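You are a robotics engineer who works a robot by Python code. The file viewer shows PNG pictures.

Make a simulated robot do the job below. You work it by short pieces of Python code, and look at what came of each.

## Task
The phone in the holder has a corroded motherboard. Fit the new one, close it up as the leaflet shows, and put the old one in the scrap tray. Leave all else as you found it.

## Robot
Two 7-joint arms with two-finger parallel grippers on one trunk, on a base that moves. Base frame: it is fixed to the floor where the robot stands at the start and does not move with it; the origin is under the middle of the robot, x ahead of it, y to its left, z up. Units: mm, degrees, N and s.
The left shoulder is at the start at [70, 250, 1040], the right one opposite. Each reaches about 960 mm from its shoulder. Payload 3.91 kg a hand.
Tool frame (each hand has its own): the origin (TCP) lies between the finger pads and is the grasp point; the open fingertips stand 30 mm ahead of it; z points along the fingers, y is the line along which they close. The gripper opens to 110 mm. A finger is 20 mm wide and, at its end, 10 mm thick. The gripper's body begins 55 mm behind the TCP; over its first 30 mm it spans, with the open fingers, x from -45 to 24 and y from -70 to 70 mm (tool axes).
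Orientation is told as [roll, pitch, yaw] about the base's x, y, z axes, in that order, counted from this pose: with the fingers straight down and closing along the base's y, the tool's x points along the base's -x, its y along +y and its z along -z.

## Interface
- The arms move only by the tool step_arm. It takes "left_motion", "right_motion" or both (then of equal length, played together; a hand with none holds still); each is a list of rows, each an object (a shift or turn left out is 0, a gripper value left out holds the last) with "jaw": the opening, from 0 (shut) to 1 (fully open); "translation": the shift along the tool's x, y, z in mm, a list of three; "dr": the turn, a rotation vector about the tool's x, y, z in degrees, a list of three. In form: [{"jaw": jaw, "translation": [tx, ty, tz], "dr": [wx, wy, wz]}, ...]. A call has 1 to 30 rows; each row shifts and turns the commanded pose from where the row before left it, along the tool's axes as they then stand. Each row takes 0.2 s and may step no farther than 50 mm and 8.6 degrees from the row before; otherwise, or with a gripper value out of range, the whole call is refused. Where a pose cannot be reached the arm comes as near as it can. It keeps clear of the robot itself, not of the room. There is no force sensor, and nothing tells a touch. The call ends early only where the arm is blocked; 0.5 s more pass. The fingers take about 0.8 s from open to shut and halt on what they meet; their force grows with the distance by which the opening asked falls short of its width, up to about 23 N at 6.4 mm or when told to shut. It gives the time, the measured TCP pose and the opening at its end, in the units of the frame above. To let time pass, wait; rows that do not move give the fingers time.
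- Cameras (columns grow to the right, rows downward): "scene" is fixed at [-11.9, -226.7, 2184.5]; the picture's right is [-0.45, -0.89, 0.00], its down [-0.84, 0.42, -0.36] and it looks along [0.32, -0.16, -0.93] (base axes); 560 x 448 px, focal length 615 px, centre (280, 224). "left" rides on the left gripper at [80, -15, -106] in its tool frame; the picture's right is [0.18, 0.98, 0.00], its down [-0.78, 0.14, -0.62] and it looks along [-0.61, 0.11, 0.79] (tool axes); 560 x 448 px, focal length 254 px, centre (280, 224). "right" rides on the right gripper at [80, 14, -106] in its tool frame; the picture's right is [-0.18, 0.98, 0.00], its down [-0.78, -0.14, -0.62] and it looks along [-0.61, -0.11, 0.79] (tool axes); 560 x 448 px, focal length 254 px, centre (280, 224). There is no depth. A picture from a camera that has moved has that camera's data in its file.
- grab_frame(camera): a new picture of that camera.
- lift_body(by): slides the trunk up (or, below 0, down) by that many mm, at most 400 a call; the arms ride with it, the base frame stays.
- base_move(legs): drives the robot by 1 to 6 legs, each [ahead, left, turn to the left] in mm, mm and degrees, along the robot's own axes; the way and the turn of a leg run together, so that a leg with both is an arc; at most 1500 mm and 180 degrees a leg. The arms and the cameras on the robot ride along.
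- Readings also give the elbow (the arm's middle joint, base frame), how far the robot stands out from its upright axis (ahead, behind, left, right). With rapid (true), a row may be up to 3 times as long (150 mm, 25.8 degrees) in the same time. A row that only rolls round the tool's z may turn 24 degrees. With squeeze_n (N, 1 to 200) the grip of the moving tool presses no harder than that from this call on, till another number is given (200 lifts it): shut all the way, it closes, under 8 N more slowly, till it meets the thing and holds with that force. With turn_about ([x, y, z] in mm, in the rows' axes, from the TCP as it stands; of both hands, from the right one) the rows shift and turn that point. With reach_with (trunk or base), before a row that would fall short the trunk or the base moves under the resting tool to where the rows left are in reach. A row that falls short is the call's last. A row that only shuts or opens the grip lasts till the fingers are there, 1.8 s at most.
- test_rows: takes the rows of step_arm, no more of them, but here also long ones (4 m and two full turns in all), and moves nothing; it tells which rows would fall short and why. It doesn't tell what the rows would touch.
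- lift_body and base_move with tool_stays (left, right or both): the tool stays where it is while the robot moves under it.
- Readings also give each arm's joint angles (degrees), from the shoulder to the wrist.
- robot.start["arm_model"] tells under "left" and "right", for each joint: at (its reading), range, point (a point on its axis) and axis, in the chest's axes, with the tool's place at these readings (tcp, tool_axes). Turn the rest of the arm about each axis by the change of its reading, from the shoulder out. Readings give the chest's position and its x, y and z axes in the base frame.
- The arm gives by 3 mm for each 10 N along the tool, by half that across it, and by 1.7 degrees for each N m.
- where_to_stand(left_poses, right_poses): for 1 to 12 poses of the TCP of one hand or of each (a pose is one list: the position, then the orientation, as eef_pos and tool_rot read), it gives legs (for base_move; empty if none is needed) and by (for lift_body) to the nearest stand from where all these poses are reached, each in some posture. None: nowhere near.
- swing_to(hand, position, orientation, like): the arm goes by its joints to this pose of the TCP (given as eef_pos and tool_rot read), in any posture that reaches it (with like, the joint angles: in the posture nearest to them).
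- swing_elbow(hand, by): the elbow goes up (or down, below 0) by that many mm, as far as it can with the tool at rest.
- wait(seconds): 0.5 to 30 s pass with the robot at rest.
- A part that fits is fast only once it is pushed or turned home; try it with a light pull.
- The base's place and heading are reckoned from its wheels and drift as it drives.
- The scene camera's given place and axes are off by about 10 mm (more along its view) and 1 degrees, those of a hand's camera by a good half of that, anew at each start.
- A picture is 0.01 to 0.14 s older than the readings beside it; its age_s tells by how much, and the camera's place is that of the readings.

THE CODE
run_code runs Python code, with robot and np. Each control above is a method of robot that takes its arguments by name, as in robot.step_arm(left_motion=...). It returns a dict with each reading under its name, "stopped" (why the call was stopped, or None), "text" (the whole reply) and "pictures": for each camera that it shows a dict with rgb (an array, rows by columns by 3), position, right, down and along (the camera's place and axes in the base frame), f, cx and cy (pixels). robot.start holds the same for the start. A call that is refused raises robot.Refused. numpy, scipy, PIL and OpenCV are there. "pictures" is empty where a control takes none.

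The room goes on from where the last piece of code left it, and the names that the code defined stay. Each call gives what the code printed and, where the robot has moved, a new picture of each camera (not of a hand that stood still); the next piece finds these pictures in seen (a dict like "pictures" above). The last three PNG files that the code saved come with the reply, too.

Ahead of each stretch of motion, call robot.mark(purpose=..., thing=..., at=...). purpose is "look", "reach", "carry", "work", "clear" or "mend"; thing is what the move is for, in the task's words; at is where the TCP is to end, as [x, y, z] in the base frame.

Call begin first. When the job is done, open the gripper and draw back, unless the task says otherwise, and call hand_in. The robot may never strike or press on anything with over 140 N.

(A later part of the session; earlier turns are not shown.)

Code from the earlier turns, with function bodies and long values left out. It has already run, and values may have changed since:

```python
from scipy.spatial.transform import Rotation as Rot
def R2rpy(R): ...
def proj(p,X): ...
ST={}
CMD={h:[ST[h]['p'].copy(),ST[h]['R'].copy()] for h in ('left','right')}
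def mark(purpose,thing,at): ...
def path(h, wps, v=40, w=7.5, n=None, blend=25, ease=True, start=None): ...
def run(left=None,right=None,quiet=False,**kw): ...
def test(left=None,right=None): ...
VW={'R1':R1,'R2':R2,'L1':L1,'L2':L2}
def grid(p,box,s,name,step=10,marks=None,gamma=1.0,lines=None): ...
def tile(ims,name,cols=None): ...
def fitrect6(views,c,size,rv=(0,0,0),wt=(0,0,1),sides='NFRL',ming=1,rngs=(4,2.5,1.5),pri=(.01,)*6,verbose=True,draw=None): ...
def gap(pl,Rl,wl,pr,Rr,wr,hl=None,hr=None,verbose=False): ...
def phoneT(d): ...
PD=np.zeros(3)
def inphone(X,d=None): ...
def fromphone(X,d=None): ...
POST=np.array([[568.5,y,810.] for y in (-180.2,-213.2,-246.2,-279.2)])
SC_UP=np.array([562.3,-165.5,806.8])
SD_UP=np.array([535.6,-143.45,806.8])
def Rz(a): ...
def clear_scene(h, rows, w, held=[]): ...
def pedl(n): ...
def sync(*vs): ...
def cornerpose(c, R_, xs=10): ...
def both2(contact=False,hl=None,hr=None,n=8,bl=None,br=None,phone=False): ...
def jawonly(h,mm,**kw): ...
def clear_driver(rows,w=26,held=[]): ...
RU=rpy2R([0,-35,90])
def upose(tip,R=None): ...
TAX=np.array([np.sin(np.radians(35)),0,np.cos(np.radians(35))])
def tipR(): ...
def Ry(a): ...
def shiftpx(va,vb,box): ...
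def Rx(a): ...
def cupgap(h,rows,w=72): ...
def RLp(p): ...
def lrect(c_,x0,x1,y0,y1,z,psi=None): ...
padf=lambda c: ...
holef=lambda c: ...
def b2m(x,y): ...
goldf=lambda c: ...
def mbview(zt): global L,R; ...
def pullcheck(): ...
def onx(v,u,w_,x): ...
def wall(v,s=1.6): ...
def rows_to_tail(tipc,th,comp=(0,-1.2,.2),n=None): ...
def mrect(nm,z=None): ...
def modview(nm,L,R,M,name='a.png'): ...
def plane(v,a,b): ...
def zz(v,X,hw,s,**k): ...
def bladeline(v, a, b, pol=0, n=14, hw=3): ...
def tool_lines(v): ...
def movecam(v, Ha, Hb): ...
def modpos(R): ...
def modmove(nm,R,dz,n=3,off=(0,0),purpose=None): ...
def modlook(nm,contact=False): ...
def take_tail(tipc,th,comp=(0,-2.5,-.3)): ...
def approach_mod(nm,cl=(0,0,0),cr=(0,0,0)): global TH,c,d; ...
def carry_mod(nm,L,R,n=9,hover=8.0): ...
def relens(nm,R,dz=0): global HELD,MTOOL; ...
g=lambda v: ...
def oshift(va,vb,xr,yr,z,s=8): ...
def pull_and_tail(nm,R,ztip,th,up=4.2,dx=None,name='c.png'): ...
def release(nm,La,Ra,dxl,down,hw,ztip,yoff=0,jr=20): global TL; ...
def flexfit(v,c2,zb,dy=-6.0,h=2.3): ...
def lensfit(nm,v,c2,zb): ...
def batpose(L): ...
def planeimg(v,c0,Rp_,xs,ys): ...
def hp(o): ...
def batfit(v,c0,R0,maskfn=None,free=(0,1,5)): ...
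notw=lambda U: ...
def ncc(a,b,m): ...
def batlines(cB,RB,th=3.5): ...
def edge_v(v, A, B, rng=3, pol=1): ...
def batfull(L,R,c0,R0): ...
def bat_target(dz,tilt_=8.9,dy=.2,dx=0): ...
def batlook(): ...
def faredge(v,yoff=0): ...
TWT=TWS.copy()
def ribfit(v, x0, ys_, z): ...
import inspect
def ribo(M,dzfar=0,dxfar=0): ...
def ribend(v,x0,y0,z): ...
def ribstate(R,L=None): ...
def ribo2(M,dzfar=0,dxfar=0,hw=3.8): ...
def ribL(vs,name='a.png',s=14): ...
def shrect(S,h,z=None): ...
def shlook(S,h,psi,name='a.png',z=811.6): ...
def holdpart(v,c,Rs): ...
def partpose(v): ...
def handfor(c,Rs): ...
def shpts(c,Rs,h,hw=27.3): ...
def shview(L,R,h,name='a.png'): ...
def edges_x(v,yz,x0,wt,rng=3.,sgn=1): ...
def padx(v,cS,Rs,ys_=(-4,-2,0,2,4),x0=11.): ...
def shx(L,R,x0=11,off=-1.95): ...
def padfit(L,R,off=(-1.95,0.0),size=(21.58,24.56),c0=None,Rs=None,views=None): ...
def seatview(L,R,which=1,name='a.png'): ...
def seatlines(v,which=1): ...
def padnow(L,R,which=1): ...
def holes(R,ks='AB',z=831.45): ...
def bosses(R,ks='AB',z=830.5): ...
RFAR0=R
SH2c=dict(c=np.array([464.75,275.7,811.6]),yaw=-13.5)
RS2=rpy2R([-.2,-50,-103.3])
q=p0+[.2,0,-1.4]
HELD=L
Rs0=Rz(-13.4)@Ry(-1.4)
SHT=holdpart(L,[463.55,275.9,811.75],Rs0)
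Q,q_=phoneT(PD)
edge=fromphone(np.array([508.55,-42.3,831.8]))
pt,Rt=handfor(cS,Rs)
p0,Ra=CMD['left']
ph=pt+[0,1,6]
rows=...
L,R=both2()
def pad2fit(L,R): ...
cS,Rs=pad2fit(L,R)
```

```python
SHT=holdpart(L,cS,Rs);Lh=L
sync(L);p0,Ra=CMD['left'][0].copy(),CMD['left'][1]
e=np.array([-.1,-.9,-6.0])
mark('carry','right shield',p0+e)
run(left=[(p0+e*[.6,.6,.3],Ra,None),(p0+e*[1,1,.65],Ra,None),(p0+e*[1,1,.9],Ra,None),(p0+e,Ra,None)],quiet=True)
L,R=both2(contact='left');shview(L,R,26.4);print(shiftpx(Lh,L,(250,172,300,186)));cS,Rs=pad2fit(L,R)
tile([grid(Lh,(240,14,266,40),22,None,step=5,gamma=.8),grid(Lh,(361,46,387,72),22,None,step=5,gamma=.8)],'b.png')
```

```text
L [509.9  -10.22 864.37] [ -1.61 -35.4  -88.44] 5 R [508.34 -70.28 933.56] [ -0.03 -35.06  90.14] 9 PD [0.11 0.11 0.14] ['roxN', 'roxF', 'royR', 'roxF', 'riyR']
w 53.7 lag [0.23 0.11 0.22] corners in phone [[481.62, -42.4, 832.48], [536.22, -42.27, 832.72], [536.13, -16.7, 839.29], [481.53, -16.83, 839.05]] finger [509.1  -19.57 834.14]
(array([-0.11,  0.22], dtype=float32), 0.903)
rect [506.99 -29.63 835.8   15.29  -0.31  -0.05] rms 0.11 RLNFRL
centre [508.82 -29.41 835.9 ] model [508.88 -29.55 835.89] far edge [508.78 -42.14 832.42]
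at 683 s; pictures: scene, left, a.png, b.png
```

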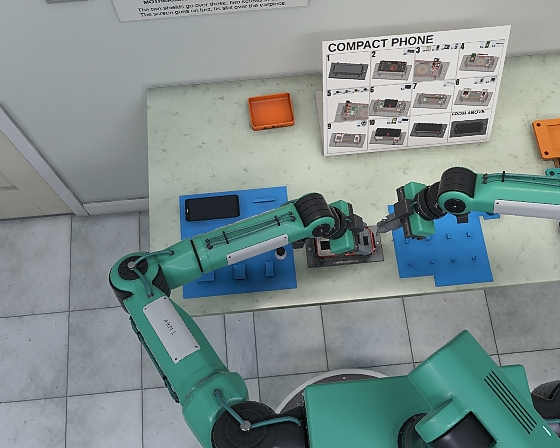

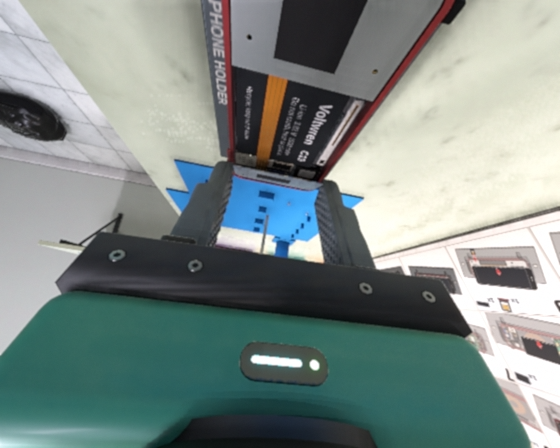

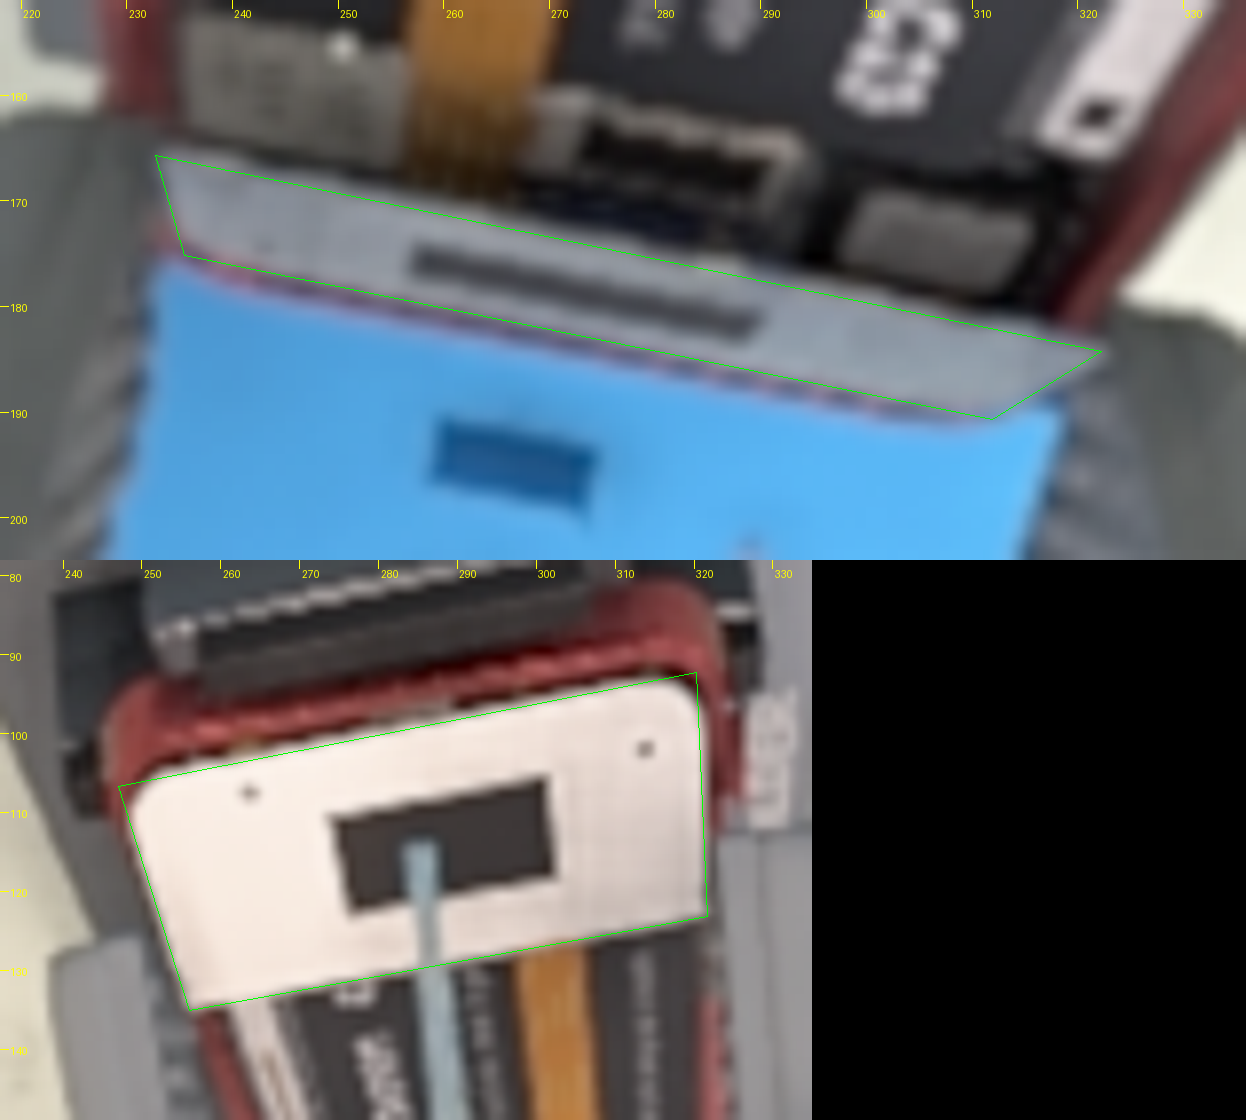

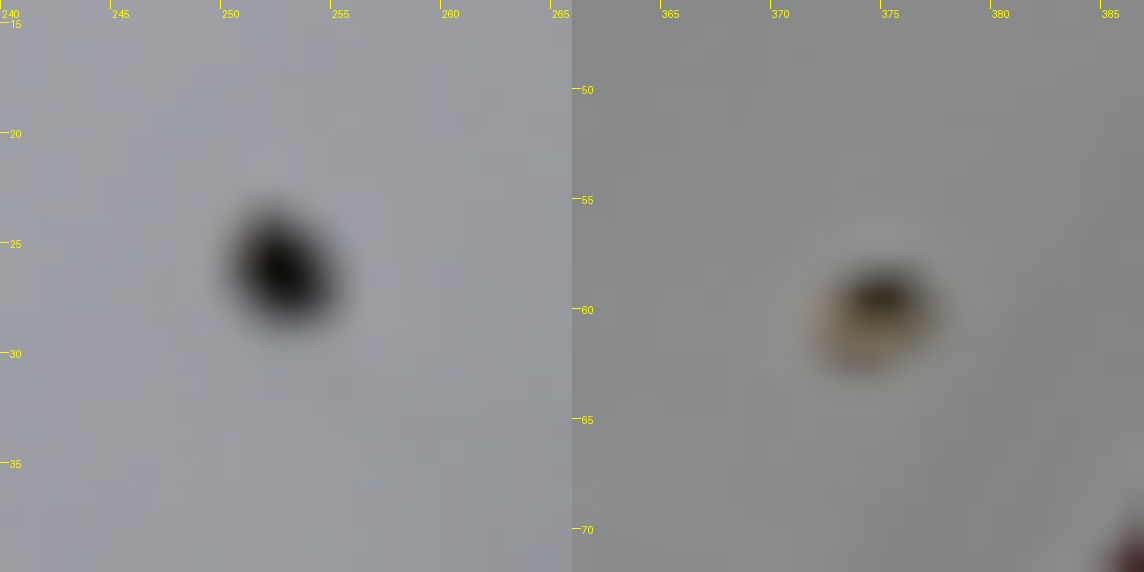

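```python
sync(L);p0,Ra=CMD['left'][0].copy(),CMD['left'][1];Rpre=R
e=np.array([-.3,-1.4,-.7])
run(left=[(p0+e*[.7,.3,.8],Ra,None),(p0+e*[1,.7,1],Ra,None),(p0+e,Ra,None)],quiet=True)
L,R=both2(contact='left');shview(L,R,26.4);print(shiftpx(Lh,L,(250,172,300,186)),'phone',shiftpx(Rpre,R,(262,140,280,168)));cS,Rs=pad2fit(L,R)
```

```text
L [509.7  -11.59 864.19] [ -1.67 -35.35 -88.49] 5 R [508.4  -70.23 933.63] [  0.   -35.06  90.11] 9 PD [0.13 0.03 0.12] ['roxN', 'roxF', 'royR', 'roxF', 'riyR']
w 53.7 lag [0.1  0.03 0.52] corners in phone [[481.35, -43.63, 832.3], [535.95, -43.56, 832.49], [535.89, -18.0, 839.08], [481.29, -18.07, 838.89]] finger [508.85 -20.83 833.95]
(array([0.05, 0.24], dtype=float32), 0.924) phone (array([-0.03, -0.04], dtype=float32), 0.999)
rect [506.69 -30.79 835.69  15.43  -0.35  -0.08] rms 0.1 RLNFRL
centre [508.5  -30.49 835.8 ] model [508.62 -30.82 835.69] far edge [508.47 -43.21 832.28]
at 684 s; pictures: scene, a.png
```

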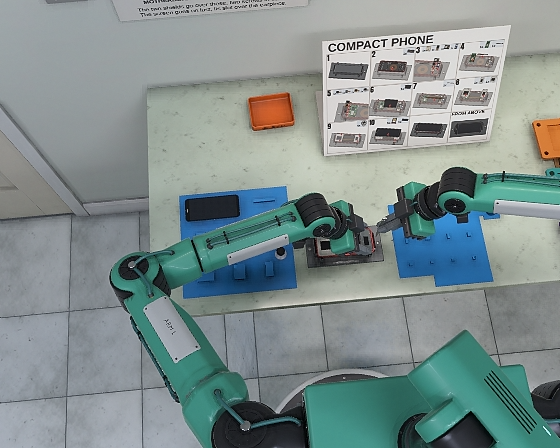

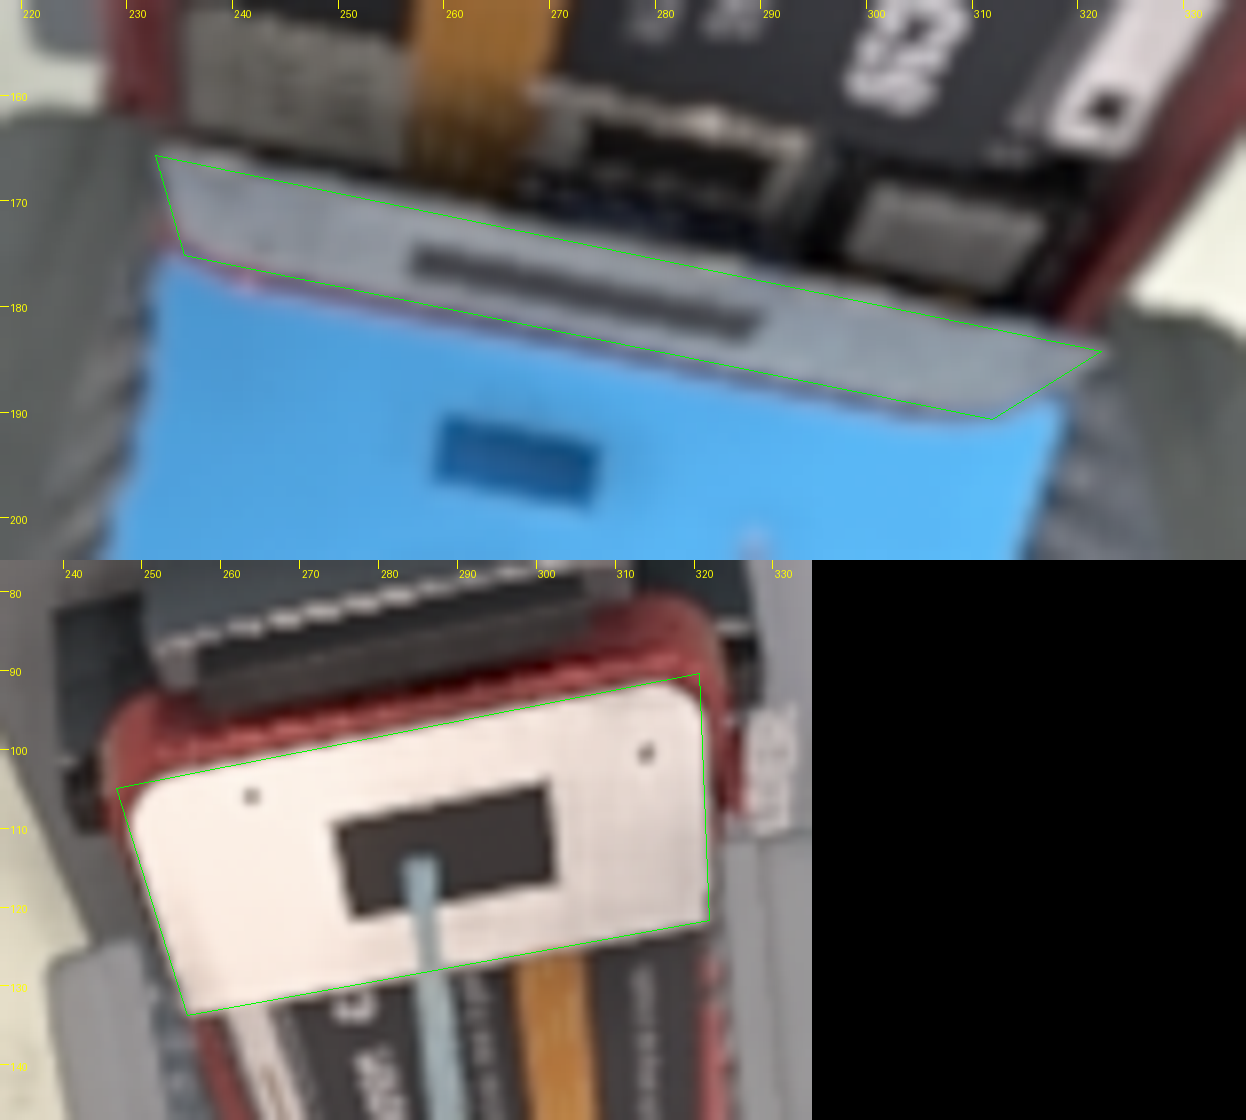

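```python
p0,Ra=CMD['left'][0].copy(),CMD['left'][1];Rpre=R
e=np.array([0,-.3,-.5])
run(left=[(p0+e*.7,Ra,None),(p0+e,Ra,None)],quiet=True)
jawonly('left',55.4)
L,R=both2();padnow(L,R,2);seatview(L,R,2);print(holes(R,'CD'),bosses(RFAR0,'CD'),'phone',shiftpx(RFAR0,R,(262,130,280,168)))
```

```text
left jaw 55.4 w 55.8 dt 0.8
L [509.69 -11.94 863.76] [ -1.81 -35.39 -88.47] 6 R [508.42 -70.3  933.55] [  0.   -35.08  90.13] 9 PD [0.11 0.15 0.06] ['roxN', 'roxF', 'royR', 'roxF', 'riyR']
rect [506.1  -30.63 831.18  -0.66   0.03  -0.17] rms 0.05 RLNRL
pad [505.94 -30.77 831.18] [-0.66  0.03 -0.23] finger [508.84 -21.32 833.52] lag [ 0.09 -0.02  0.59]
[('C', array([ 0.24, -2.63]), 56), ('D', array([-0.84,  0.31]), 20)] [('C', array([-0.16, -1.29])), ('D', array([-0.51,  1.26]))] phone (array([0.2, 0.2], dtype=float32), 0.967)
at 685 s; pictures: scene, a.png
```

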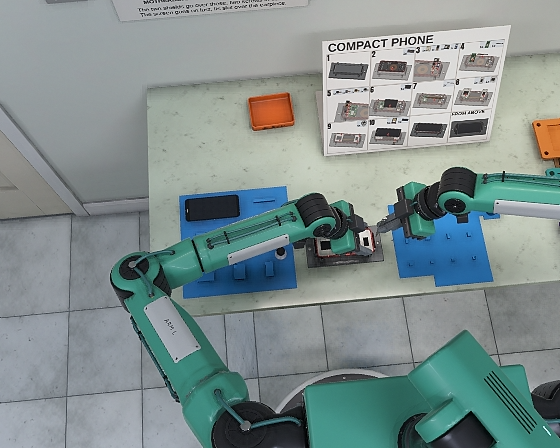

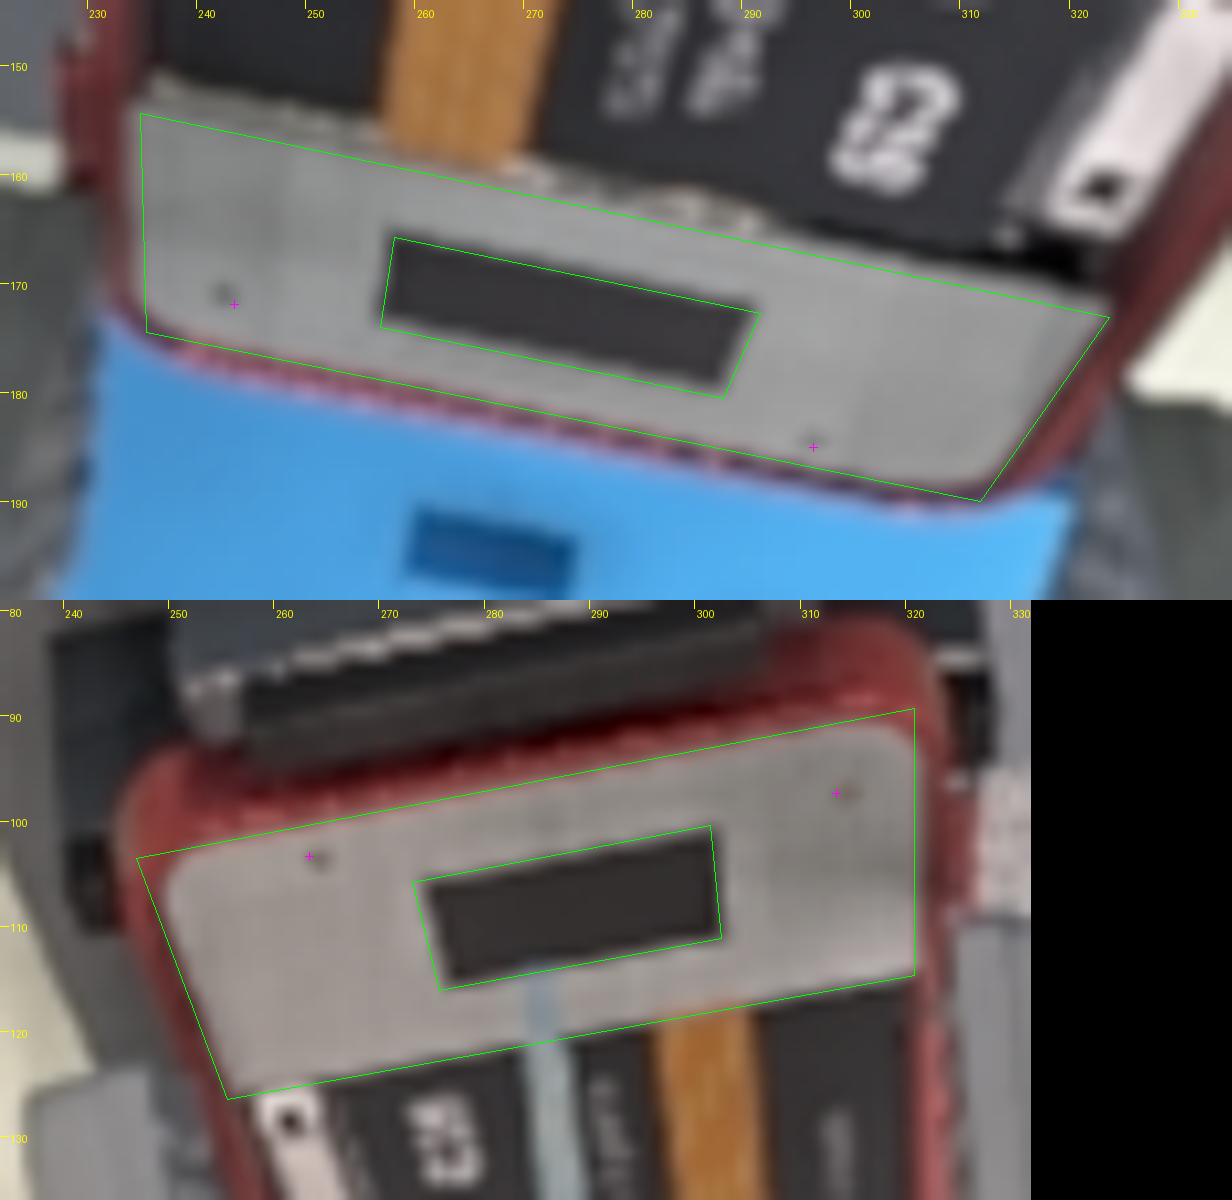

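```python
sync(L);p0,Ra=CMD['left'][0].copy(),CMD['left'][1];Rb_=RLp(-37);Lpre,Rpre=L,R
pc=cornerpose([507.6,-29.5,830.4],Rb_)
rows=[(p0+[0,0,3],Ra,50),(pc+[0,5,6],Rb_,0),(pc+[0,1,5],Rb_,0),(pc+[0,0,4],Rb_,0),(pc+[0,0,2.5],Rb_,0),(pc+[0,0,1],Rb_,0),(pc,Rb_,0),(pc+[.6,-.1,0],Rb_,0),(pc+[1.2,-.2,0],Rb_,0)]
print(min(gap(a[0],a[1],a[2],*CMD['right'],2) for a in rows))
mark('work','right shield, centre it and push home',pc)
run(left=rows,quiet=True)
L,R=both2(contact='left');print('finger',inphone(L['H'][0]+L['H'][1]@[10,0,30]),'lag',L['H'][0]-CMD['left'][0]);seatview(L,R,2)
def shrel(Ra,Rb): 
    ph_=shiftpx(Ra,Rb,(238,78,330,94));h1=shiftpx(Ra,Rb,(259,101,272,108));h2=shiftpx(Ra,Rb,(309,94,319,102));pd=shiftpx(Ra,Rb,(270,99,305,108));print('phone',ph_,'C',h1,'D',h2,'pad',pd)
shrel(Rpre,R)
```

```text
27.115069038051843
L [507.7  -20.1  861.63] [  0.09 -36.87 -90.13] 7 R [508.3  -70.23 933.66] [ -0.   -35.05  90.09] 10 PD [0.1  0.08 0.12] ['roxN', 'roxF', 'royR', 'roxN', 'roxF', 'riyR']
finger [507.52 -30.17 831.63] lag [-1.1  -0.47  1.25]
phone (array([ 0.04, -0.27], dtype=float32), 0.927) C None D None pad (array([-1.45, -1.8 ], dtype=float32), 0.758)
at 687 s; pictures: scene, left, a.png
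```

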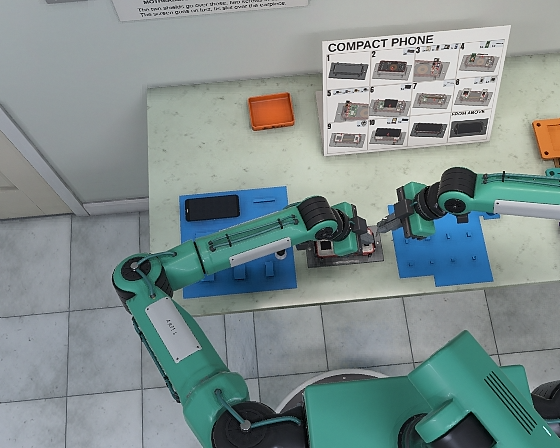

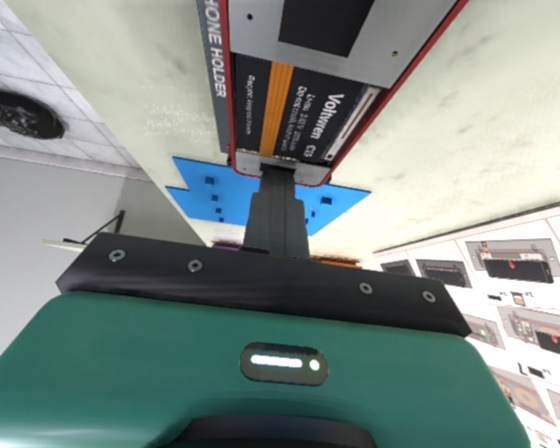

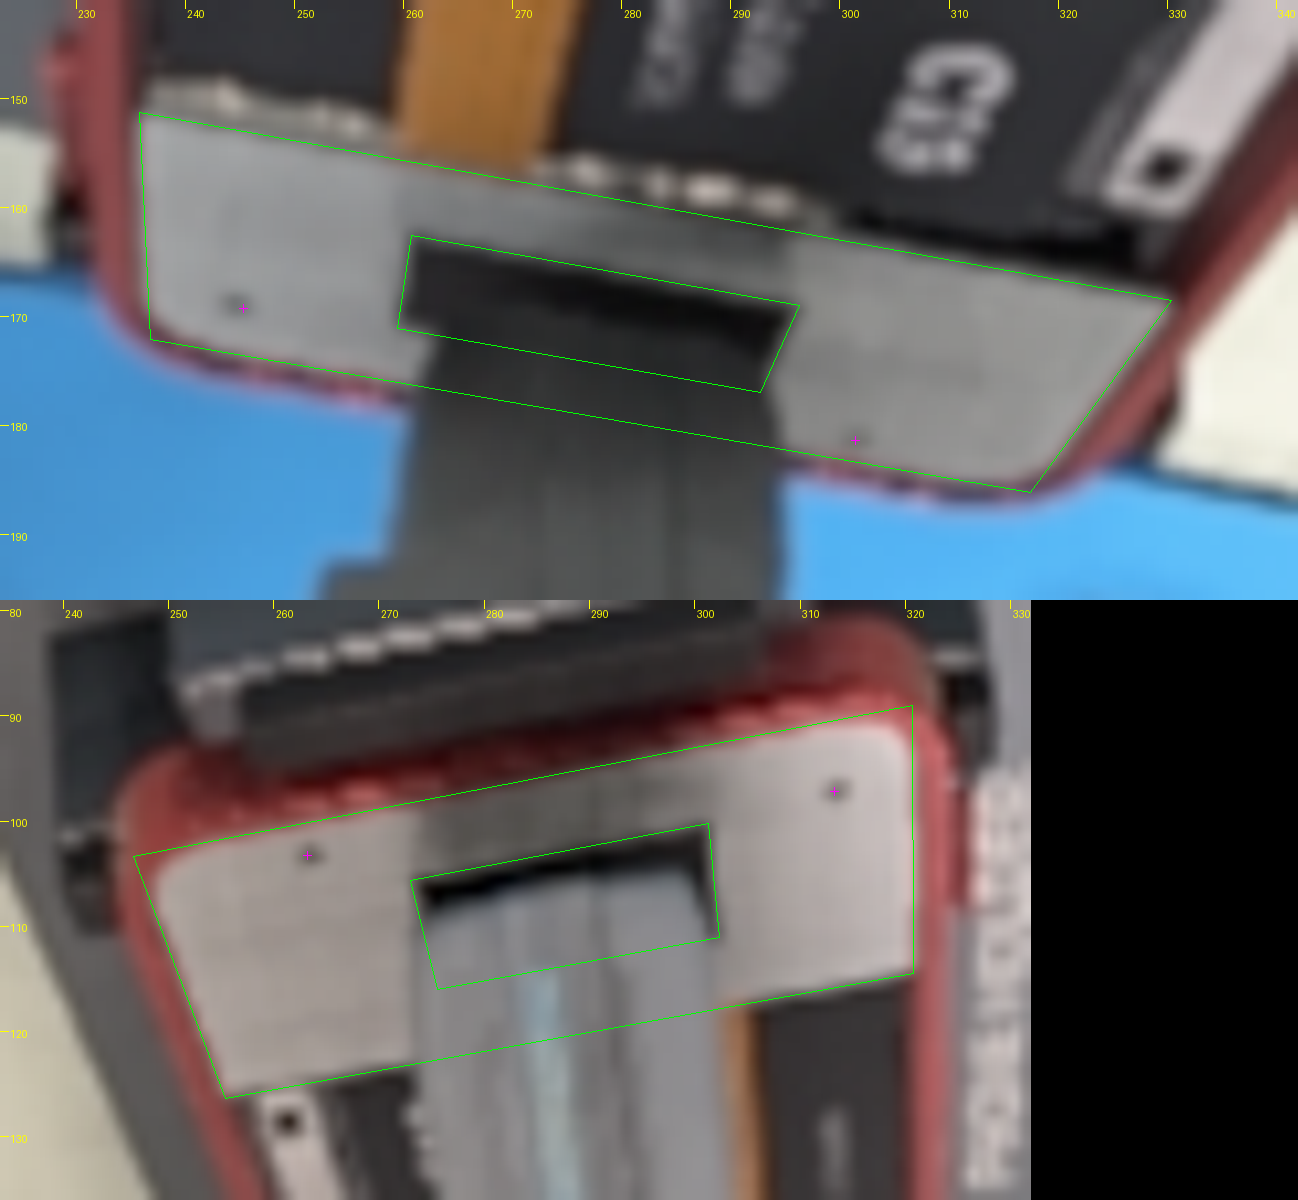

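```python
p0,Ra=CMD['left'][0].copy(),CMD['left'][1];Lpre,Rpre=L,R
e=np.array([-.5,0,-3.0])
run(left=[(p0+e*[1,1,f],Ra,None) for f in (.3,.7,1,1)],quiet=True)
L,R=both2(contact='left');print('finger',inphone(L['H'][0]+L['H'][1]@[10,0,30]),'lag',L['H'][0]-CMD['left'][0]);seatview(L,R,2);shrel(Rpre,R)
```

```text
L [507.81 -19.97 861.43] [  0.16 -37.   -90.16] 7 R [508.06 -70.05 933.69] [ -0.04 -35.05  90.14] 10 PD [0.2  0.13 0.14] ['roxN', 'roxF', 'royR', 'roxN', 'roxF', 'riyR']
finger [507.55 -30.17 831.45] lag [-0.49 -0.34  4.05]
phone (array([-0.34, -0.28], dtype=float32), 0.986) C None D None pad (array([-0.36, -0.33], dtype=float32), 0.924)
at 688 s; pictures: scene, a.png
```

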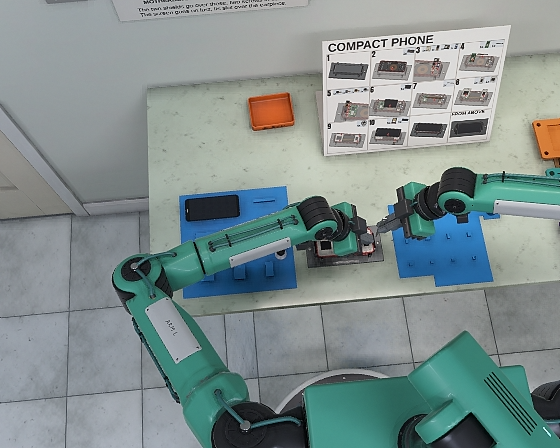

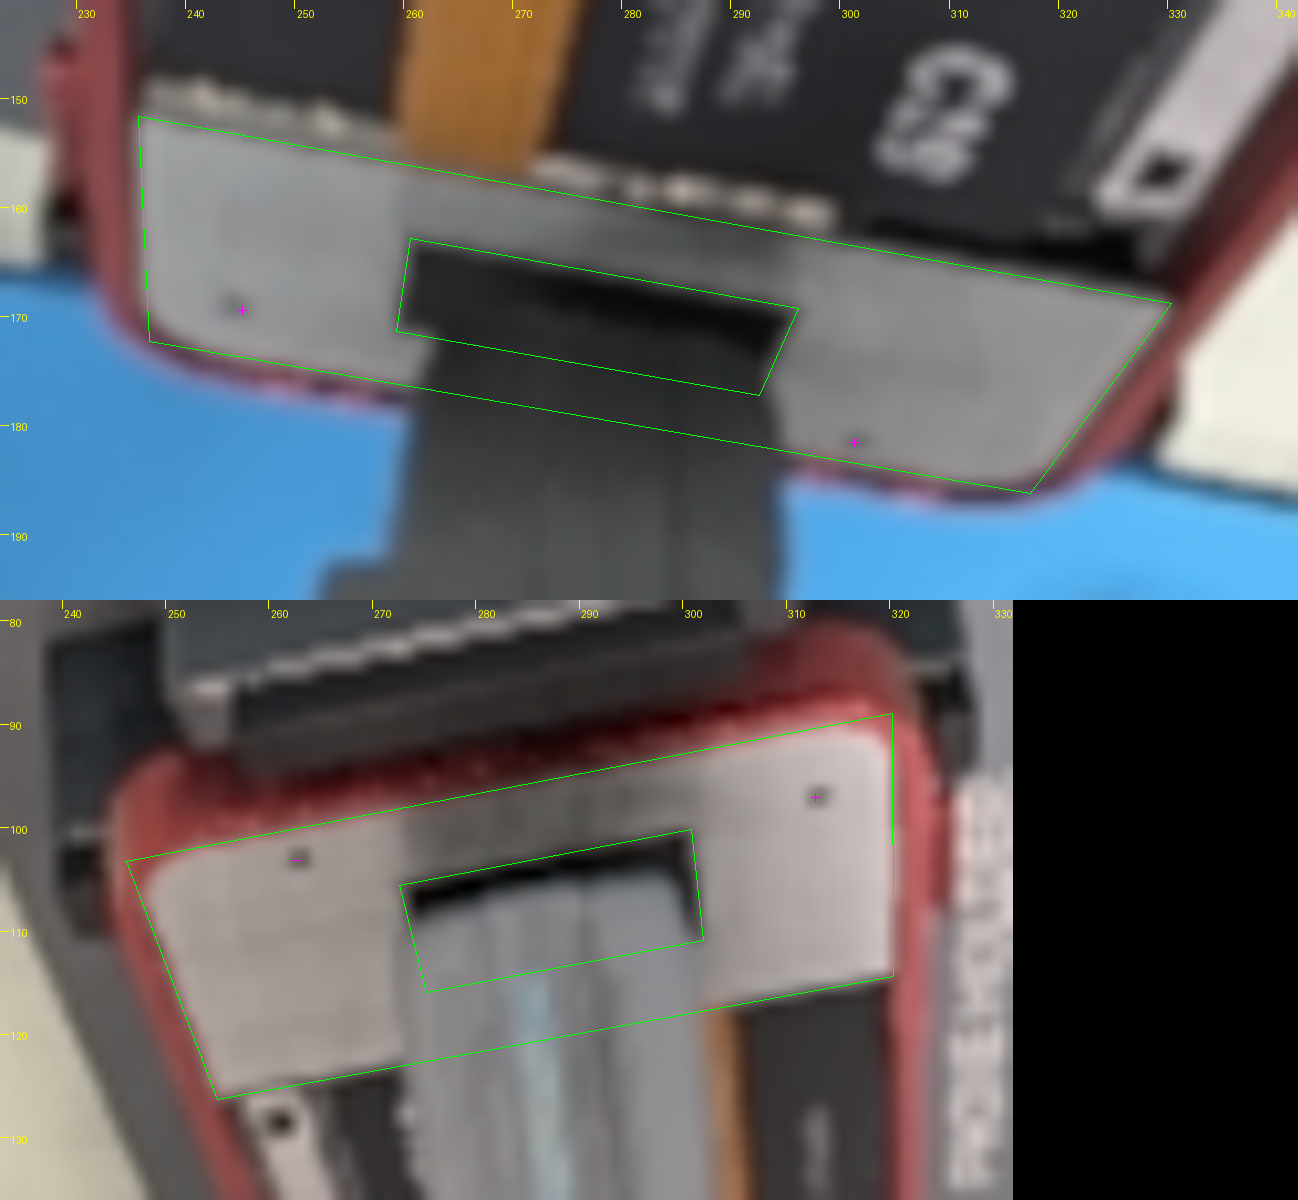

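```python
print(SC_UP,SD_UP,POST)
for nm in ('Pa','Pb','Pc','Pe','plate','matR'): print(nm,np.array(pedl(nm)).round(1)[[0,2]].tolist())
def bestviews(X,n=6,elmin=.3,dmax=260):
    o=[]
    for k_,v in VW.items():
        if 'position' not in v: continue
        X=np.asarray(X,float);u=proj(v,X);dd=np.linalg.norm(v['position']-X);el=(v['position'][2]-X[2])/dd;dep=(X-v['position'])@v['along']
        if 10<u[0]<550 and 8<u[1]<235 and el>elmin and dd<dmax and dep>0: o.append((round(dep),k_,round(float(el),2)))
    return sorted(o)[:n]
for X in ((540.3,-73.5,803),(514,-98,803),(562.3,-165.5,806),(535.6,-143.45,806)): print(X,bestviews(X,14))
```

```text
[ 562.3 -165.5  806.8] [ 535.6  -143.45  806.8 ] [[ 568.5 -180.2  810. ]
 [ 568.5 -213.2  810. ]
 [ 568.5 -246.2  810. ]
 [ 568.5 -279.2  810. ]]
Pa [[563.3, -133.9, 810.7], [573.8, -127.0, 810.7]]
Pb [[500.7, -133.3, 810.7], [516.6, -127.6, 810.7]]
Pc [[504.1, -186.2, 810.7], [513.2, -174.7, 810.7]]
Pe [[445.0, -134.4, 810.7], [452.3, -126.5, 810.7]]
plate [[463.7, -70.7, 810.7], [553.5, 109.5, 810.7]]
matR [[421.1, -315.4, 810.7], [603.4, -100.7, 810.7]]
(540.3, -73.5, 803) [(81, 'R175', 0.47), (81, 'R176', 0.47), (81, 'R177', 0.47), (83, 'R16', 0.54), (83, 'R17', 0.53), (83, 'R174', 0.47), (84, 'R14', 0.57), (84, 'R15', 0.56), (84, 'R159', 0.57), (85, 'R12', 0.58), (85, 'R13', 0.57), (89, 'R158', 0.63), (111, 'R169', 0.33), (111, 'R170', 0.33)]
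(514, -98, 803) [(84, 'R169', 0.43), (84, 'R170', 0.43), (85, 'R168', 0.43), (90, 'R167', 0.45), (177, 'R4', 0.72), (178, 'R10', 0.71), (178, 'R11', 0.71), (178, 'R6', 0.71), (178, 'R7', 0.71), (178, 'R8', 0.71), (178, 'R9', 0.71), (187, 'L10', 0.8), (187, 'L8', 0.8), (187, 'R104', 0.97)]
(562.3, -165.5, 806) [(120, 'R4', 0.83), (121, 'R10', 0.82), (121, 'R11', 0.82), (121, 'R6', 0.82), (121, 'R7', 0.82), (121, 'R8', 0.82), (121, 'R9', 0.82), (154, 'R27', 0.96), (165, 'R179', 0.57), (165, 'tw0', 0.57), (166, 'R180', 0.57), (166, 'RT3', 0.57), (166, 'tw6', 0.57), (166, 'twE', 0.57)]
(535.6, -143.45, 806) [(137, 'R4', 0.82), (138, 'R10', 0.81), (138, 'R11', 0.81), (138, 'R6', 0.81), (138, 'R7', 0.81), (138, 'R8', 0.81), (138, 'R9', 0.81), (155, 'R104', 1.0), (158, 'R103', 1.0), (158, 'R105', 1.0), (158, 'R77', 0.99), (162, 'R102', 1.0), (163, 'R76', 0.99), (171, 'R78', 0.99)]
at 688 s; pictures: none, as the robot has not moved
```

```python
def crop3(v,X,hw=9,s=22,gamma=.8,marks=None,lines=None):
    u=proj(v,np.asarray(X,float));return grid(v,(int(u[0])-hw,int(u[1])-hw,int(u[0])+hw,int(u[1])+hw),s,None,step=5,gamma=gamma,marks=None if marks is None else [proj(v,np.asarray(m,float)) for m in marks],lines=None if lines is None else [proj(v,np.asarray(l,float)) for l in lines])
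A0=(540.3,-72.5,803);B0=(514.5,-99,803)
ims=[crop3(VW['R175'],A0,12,16),crop3(VW['R158'],A0,12,16),crop3(R,A0,12,16),crop3(VW['R153'],A0,12,16),
     crop3(VW['R169'],B0,12,16),crop3(VW['R167'],B0,12,16),crop3(VW['R153'],B0,12,16),crop3(VW['R104'],B0,12,16),
     crop3(VW['R179'],(562.3,-165.5,805),12,16),crop3(VW['R180'],(535.6,-143.45,805),12,16),crop3(L,(562.3,-165.5,805),12,16),crop3(L,(535.6,-143.45,805),12,16)]
tile(ims,'a.png',cols=4)
for k in ('R175','R158','R153','R169','R167','R104','R179'): print(k,VW[k]['position'].round())
```

```text
R175 [ 501. -151.  850.]
R158 [ 501. -153.  875.]
R153 [ 566.   -9. 1032.]
R169 [ 502. -186.  845.]
R167 [ 501. -192.  851.]
R104 [ 544. -140. 1004.]
R179 [ 407. -305.  952.]
at 688 s; pictures: a.png
```

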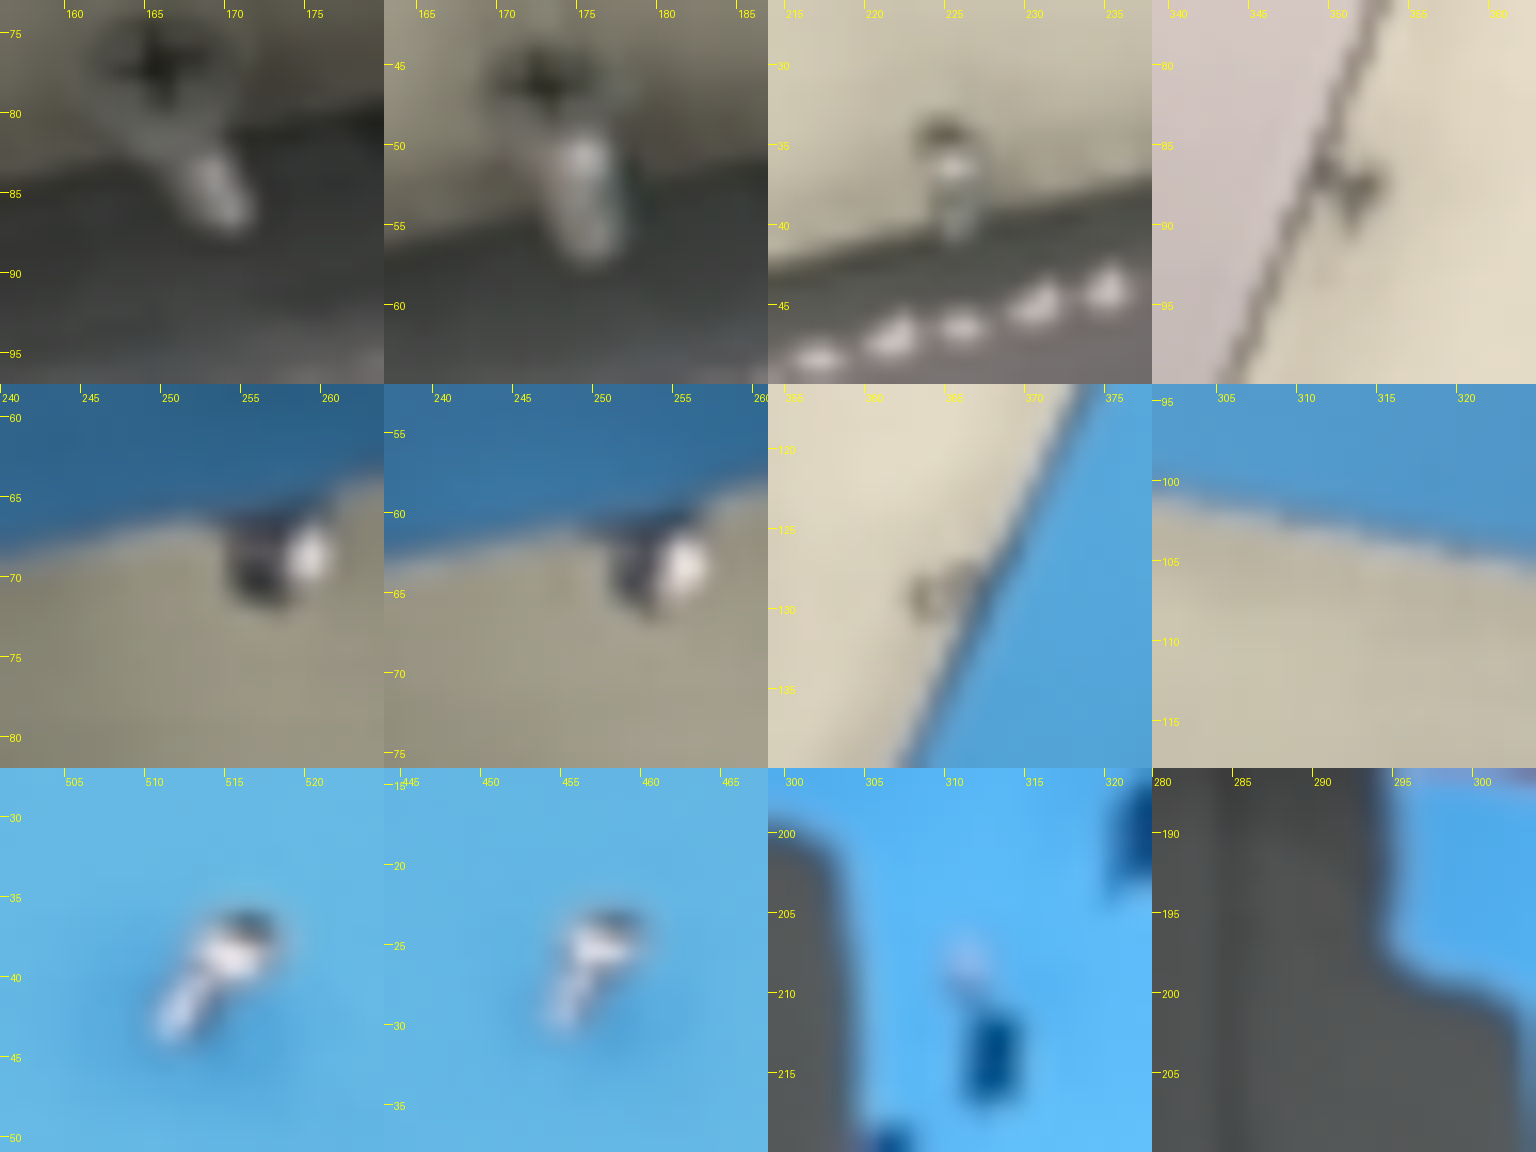

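```python
TWB=[tuple((c0_-r0_,c0_+r0_) for c0_,r0_ in zip(TWT-TAX*s_,(6,3,6))) for s_ in np.arange(5,118,10)]
SG=np.array([7.8,0,28.0])
def sgpose(head,R_): return np.asarray(head,float)-R_@SG
RD1=RLp(-10);SD=np.array([535.6,-143.45,806.6])
ph=sgpose(SD+[0,0,9],RD1);p0,Ra=CMD['left'][0].copy(),CMD['left'][1]
ll=[(p0+[0,0,4],Ra,0)]+path('left',[(p0+[2,2,22],Ra,10),(ph+[-4,30,32],RLp(-14),10),(ph+[0,2,12],RD1,10),(ph,RD1,10)],v=24,w=6,blend=14,start=(p0+[0,0,4],Ra))
pw=upose([452,-215,885]);rr=path('right',[(CMD['right'][0]+[-10,-50,16],RU),(pw,RU)],v=34)
print(len(ll),len(rr),[round(gap(a[0],a[1],10,*rr[min(i,len(rr)-1)][:2],2,hr=TWB)) for i,a in enumerate(ll)],clear_scene('left',ll,10))
print(test(left=ll),test(right=rr))
```

```text
9 7 [20, 42, 55, 66, 64, 62, 50, 31, 27] [(-2, 30), (9, 41), (15, 47), (29, 46), (77, 44), (102, 44), (104, 37), (94, 22), (84, 12)]
left hand would fall short: row 6, 7, 8, 9 (row 6: the arm would meet the other arm; short by 21.0 mm and 5.0 degrees; the last pose is in reach with the trunk moved by 200.0 mm; with reach_with the robot looks for a place from which the rows are in reach)
every row is in reach
None None
at 688 s; pictures: scene
```

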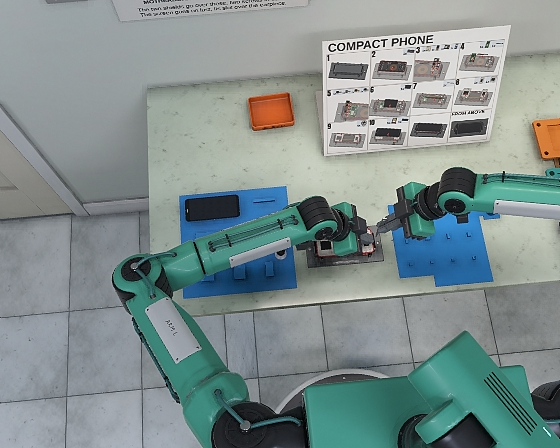

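```python
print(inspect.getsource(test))
pw=upose([452,-228,885]);rr=path('right',[(CMD['right'][0]+[-10,-55,16],RU),(pw,RU)],v=36)
rr=rr+[rr[-1]]*(len(ll)-len(rr))
print([round(gap(a[0],a[1],10,*b[:2],2,hr=TWB)) for a,b in zip(ll,rr)]);test(left=ll,right=rr)
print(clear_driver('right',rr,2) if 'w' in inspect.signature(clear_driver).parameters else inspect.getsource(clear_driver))
```

```text
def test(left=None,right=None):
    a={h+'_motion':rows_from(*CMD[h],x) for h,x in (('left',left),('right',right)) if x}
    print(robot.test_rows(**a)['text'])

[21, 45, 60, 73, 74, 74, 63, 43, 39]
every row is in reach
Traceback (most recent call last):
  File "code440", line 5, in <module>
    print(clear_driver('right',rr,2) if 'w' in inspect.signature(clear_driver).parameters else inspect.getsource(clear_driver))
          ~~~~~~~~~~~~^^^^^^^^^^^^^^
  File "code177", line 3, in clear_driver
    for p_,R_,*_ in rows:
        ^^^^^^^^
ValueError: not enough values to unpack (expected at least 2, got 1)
at 688 s; pictures: scene
```

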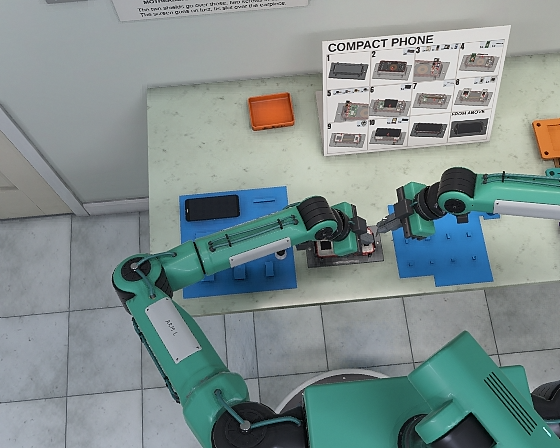

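```python
cd=clear_driver(rr,2); print(cd)
assert min(cd)>20
mark('reach','screw D',ph)
run(left=ll,right=rr,quiet=True)
L,R=both2();print('lag',L['H'][0]-CMD['left'][0],ST['left']['w'])
def screwlines(top,ax=(0,0,1),hh=1.2,ln=4.2):
    ax=np.array(ax,float);ax/=np.linalg.norm(ax);a=np.cross(ax,[1,.3,.1]);a/=np.linalg.norm(a);b=np.cross(ax,a);t=np.linspace(0,2*np.pi,25)[:,None];ci=np.cos(t)*a+np.sin(t)*b;top=np.asarray(top,float)
    return [top+1.7*ci,top-ax*hh+1.7*ci,top-ax*ln+.8*ci]
tile([crop3(v,SD,14,22,lines=screwlines([535.6,-143.45,807.1])) for v in (L,R)],'a.png')
```

```text
[129, 113, 101, 97, 102, 100, 96, 96, 96]
L [ 535.14 -146.19  843.71] [  0.24 -10.07 -90.  ] 15 R [ 451.51 -247.47  964.1 ] [  0.03 -35.08  90.06] 8 PD [0.25 0.   0.18] []
lag [-0.46  0.08 -0.81] 10.1
at 691 s; pictures: scene, right, left, a.png
```

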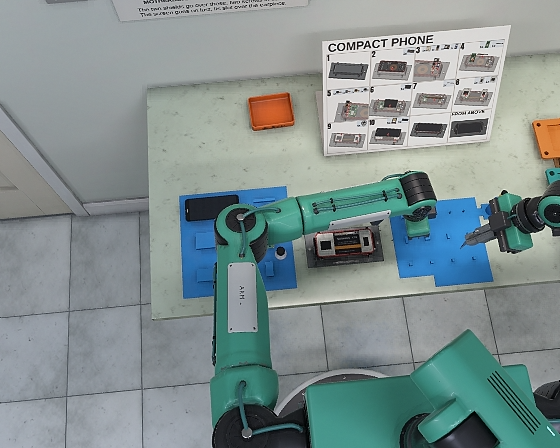

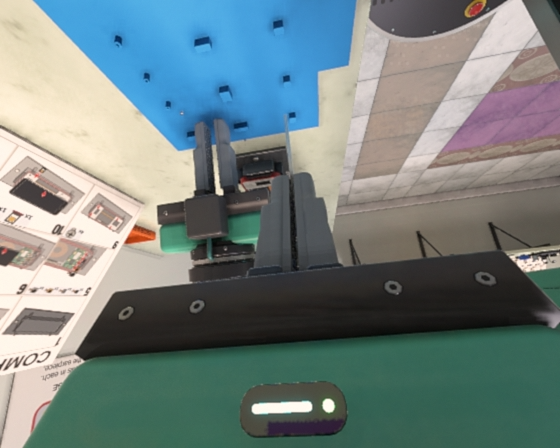

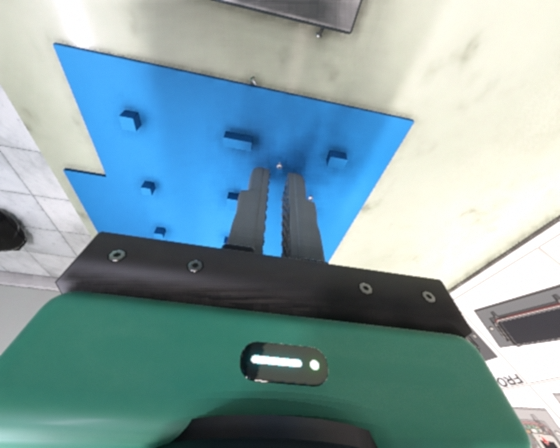

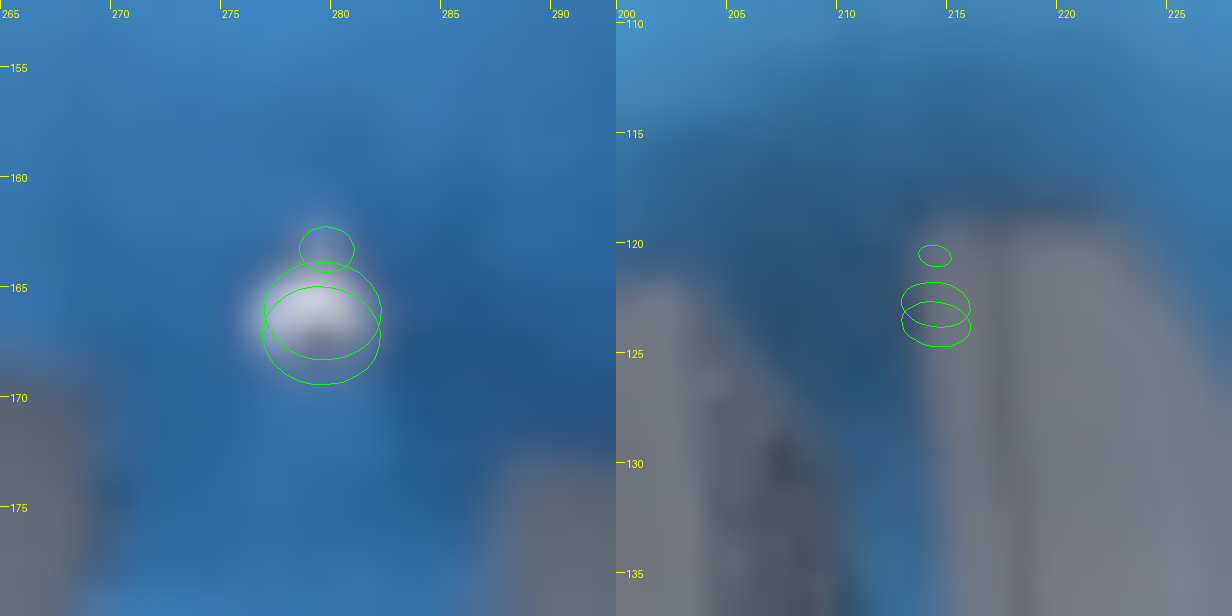

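```python
LAB1=L
SG=np.array([8.4,0,28.9]);SD=np.array([535.45,-143.4,806.5])
sync(L,R);pg=sgpose(SD,RD1)+[0,0,.5]
rows=[(p_,R_,8.5) for p_,R_,_ in path('left',[(pg,RD1)],n=3)]
run(left=rows,quiet=True)
def sglook(head,name='a.png',ax=(0,0,1),contact=False,hw=16):
    L,R=both2(contact=contact);H=L['H'];head=np.asarray(head,float)
    print('lag',H[0]-CMD['left'][0],'w',ST['left']['w'],'head in tool',(head-H[0])@H[1],'corner',H[0]+H[1]@[10,0,30])
    w_=ST['left']['w'];fl=[np.array([H[0]+H[1]@[a,s_*w_/2,b] for a,b in ((10,22),(10,30),(2,30))]) for s_ in (1,-1)]
    tile([crop3(v,head,hw,640/(2*hw),lines=screwlines(head+.6*np.array(ax),ax)+fl) for v in (L,R)],name)
    return L,R
L,R=sglook(SD)
```

```text
L [ 535.07 -147.16  837.18] [  0.21 -10.08 -90.01] 14 R [ 451.6  -247.64  964.19] [  0.03 -35.08  90.05] 9 PD [0.25 0.   0.18] []
lag [-0.38 -0.51  0.26] w 10.1 head in tool [ 9.07  0.27 29.55] corner [ 535.18 -142.57  805.89]
at 692 s; pictures: scene, left, a.png
```

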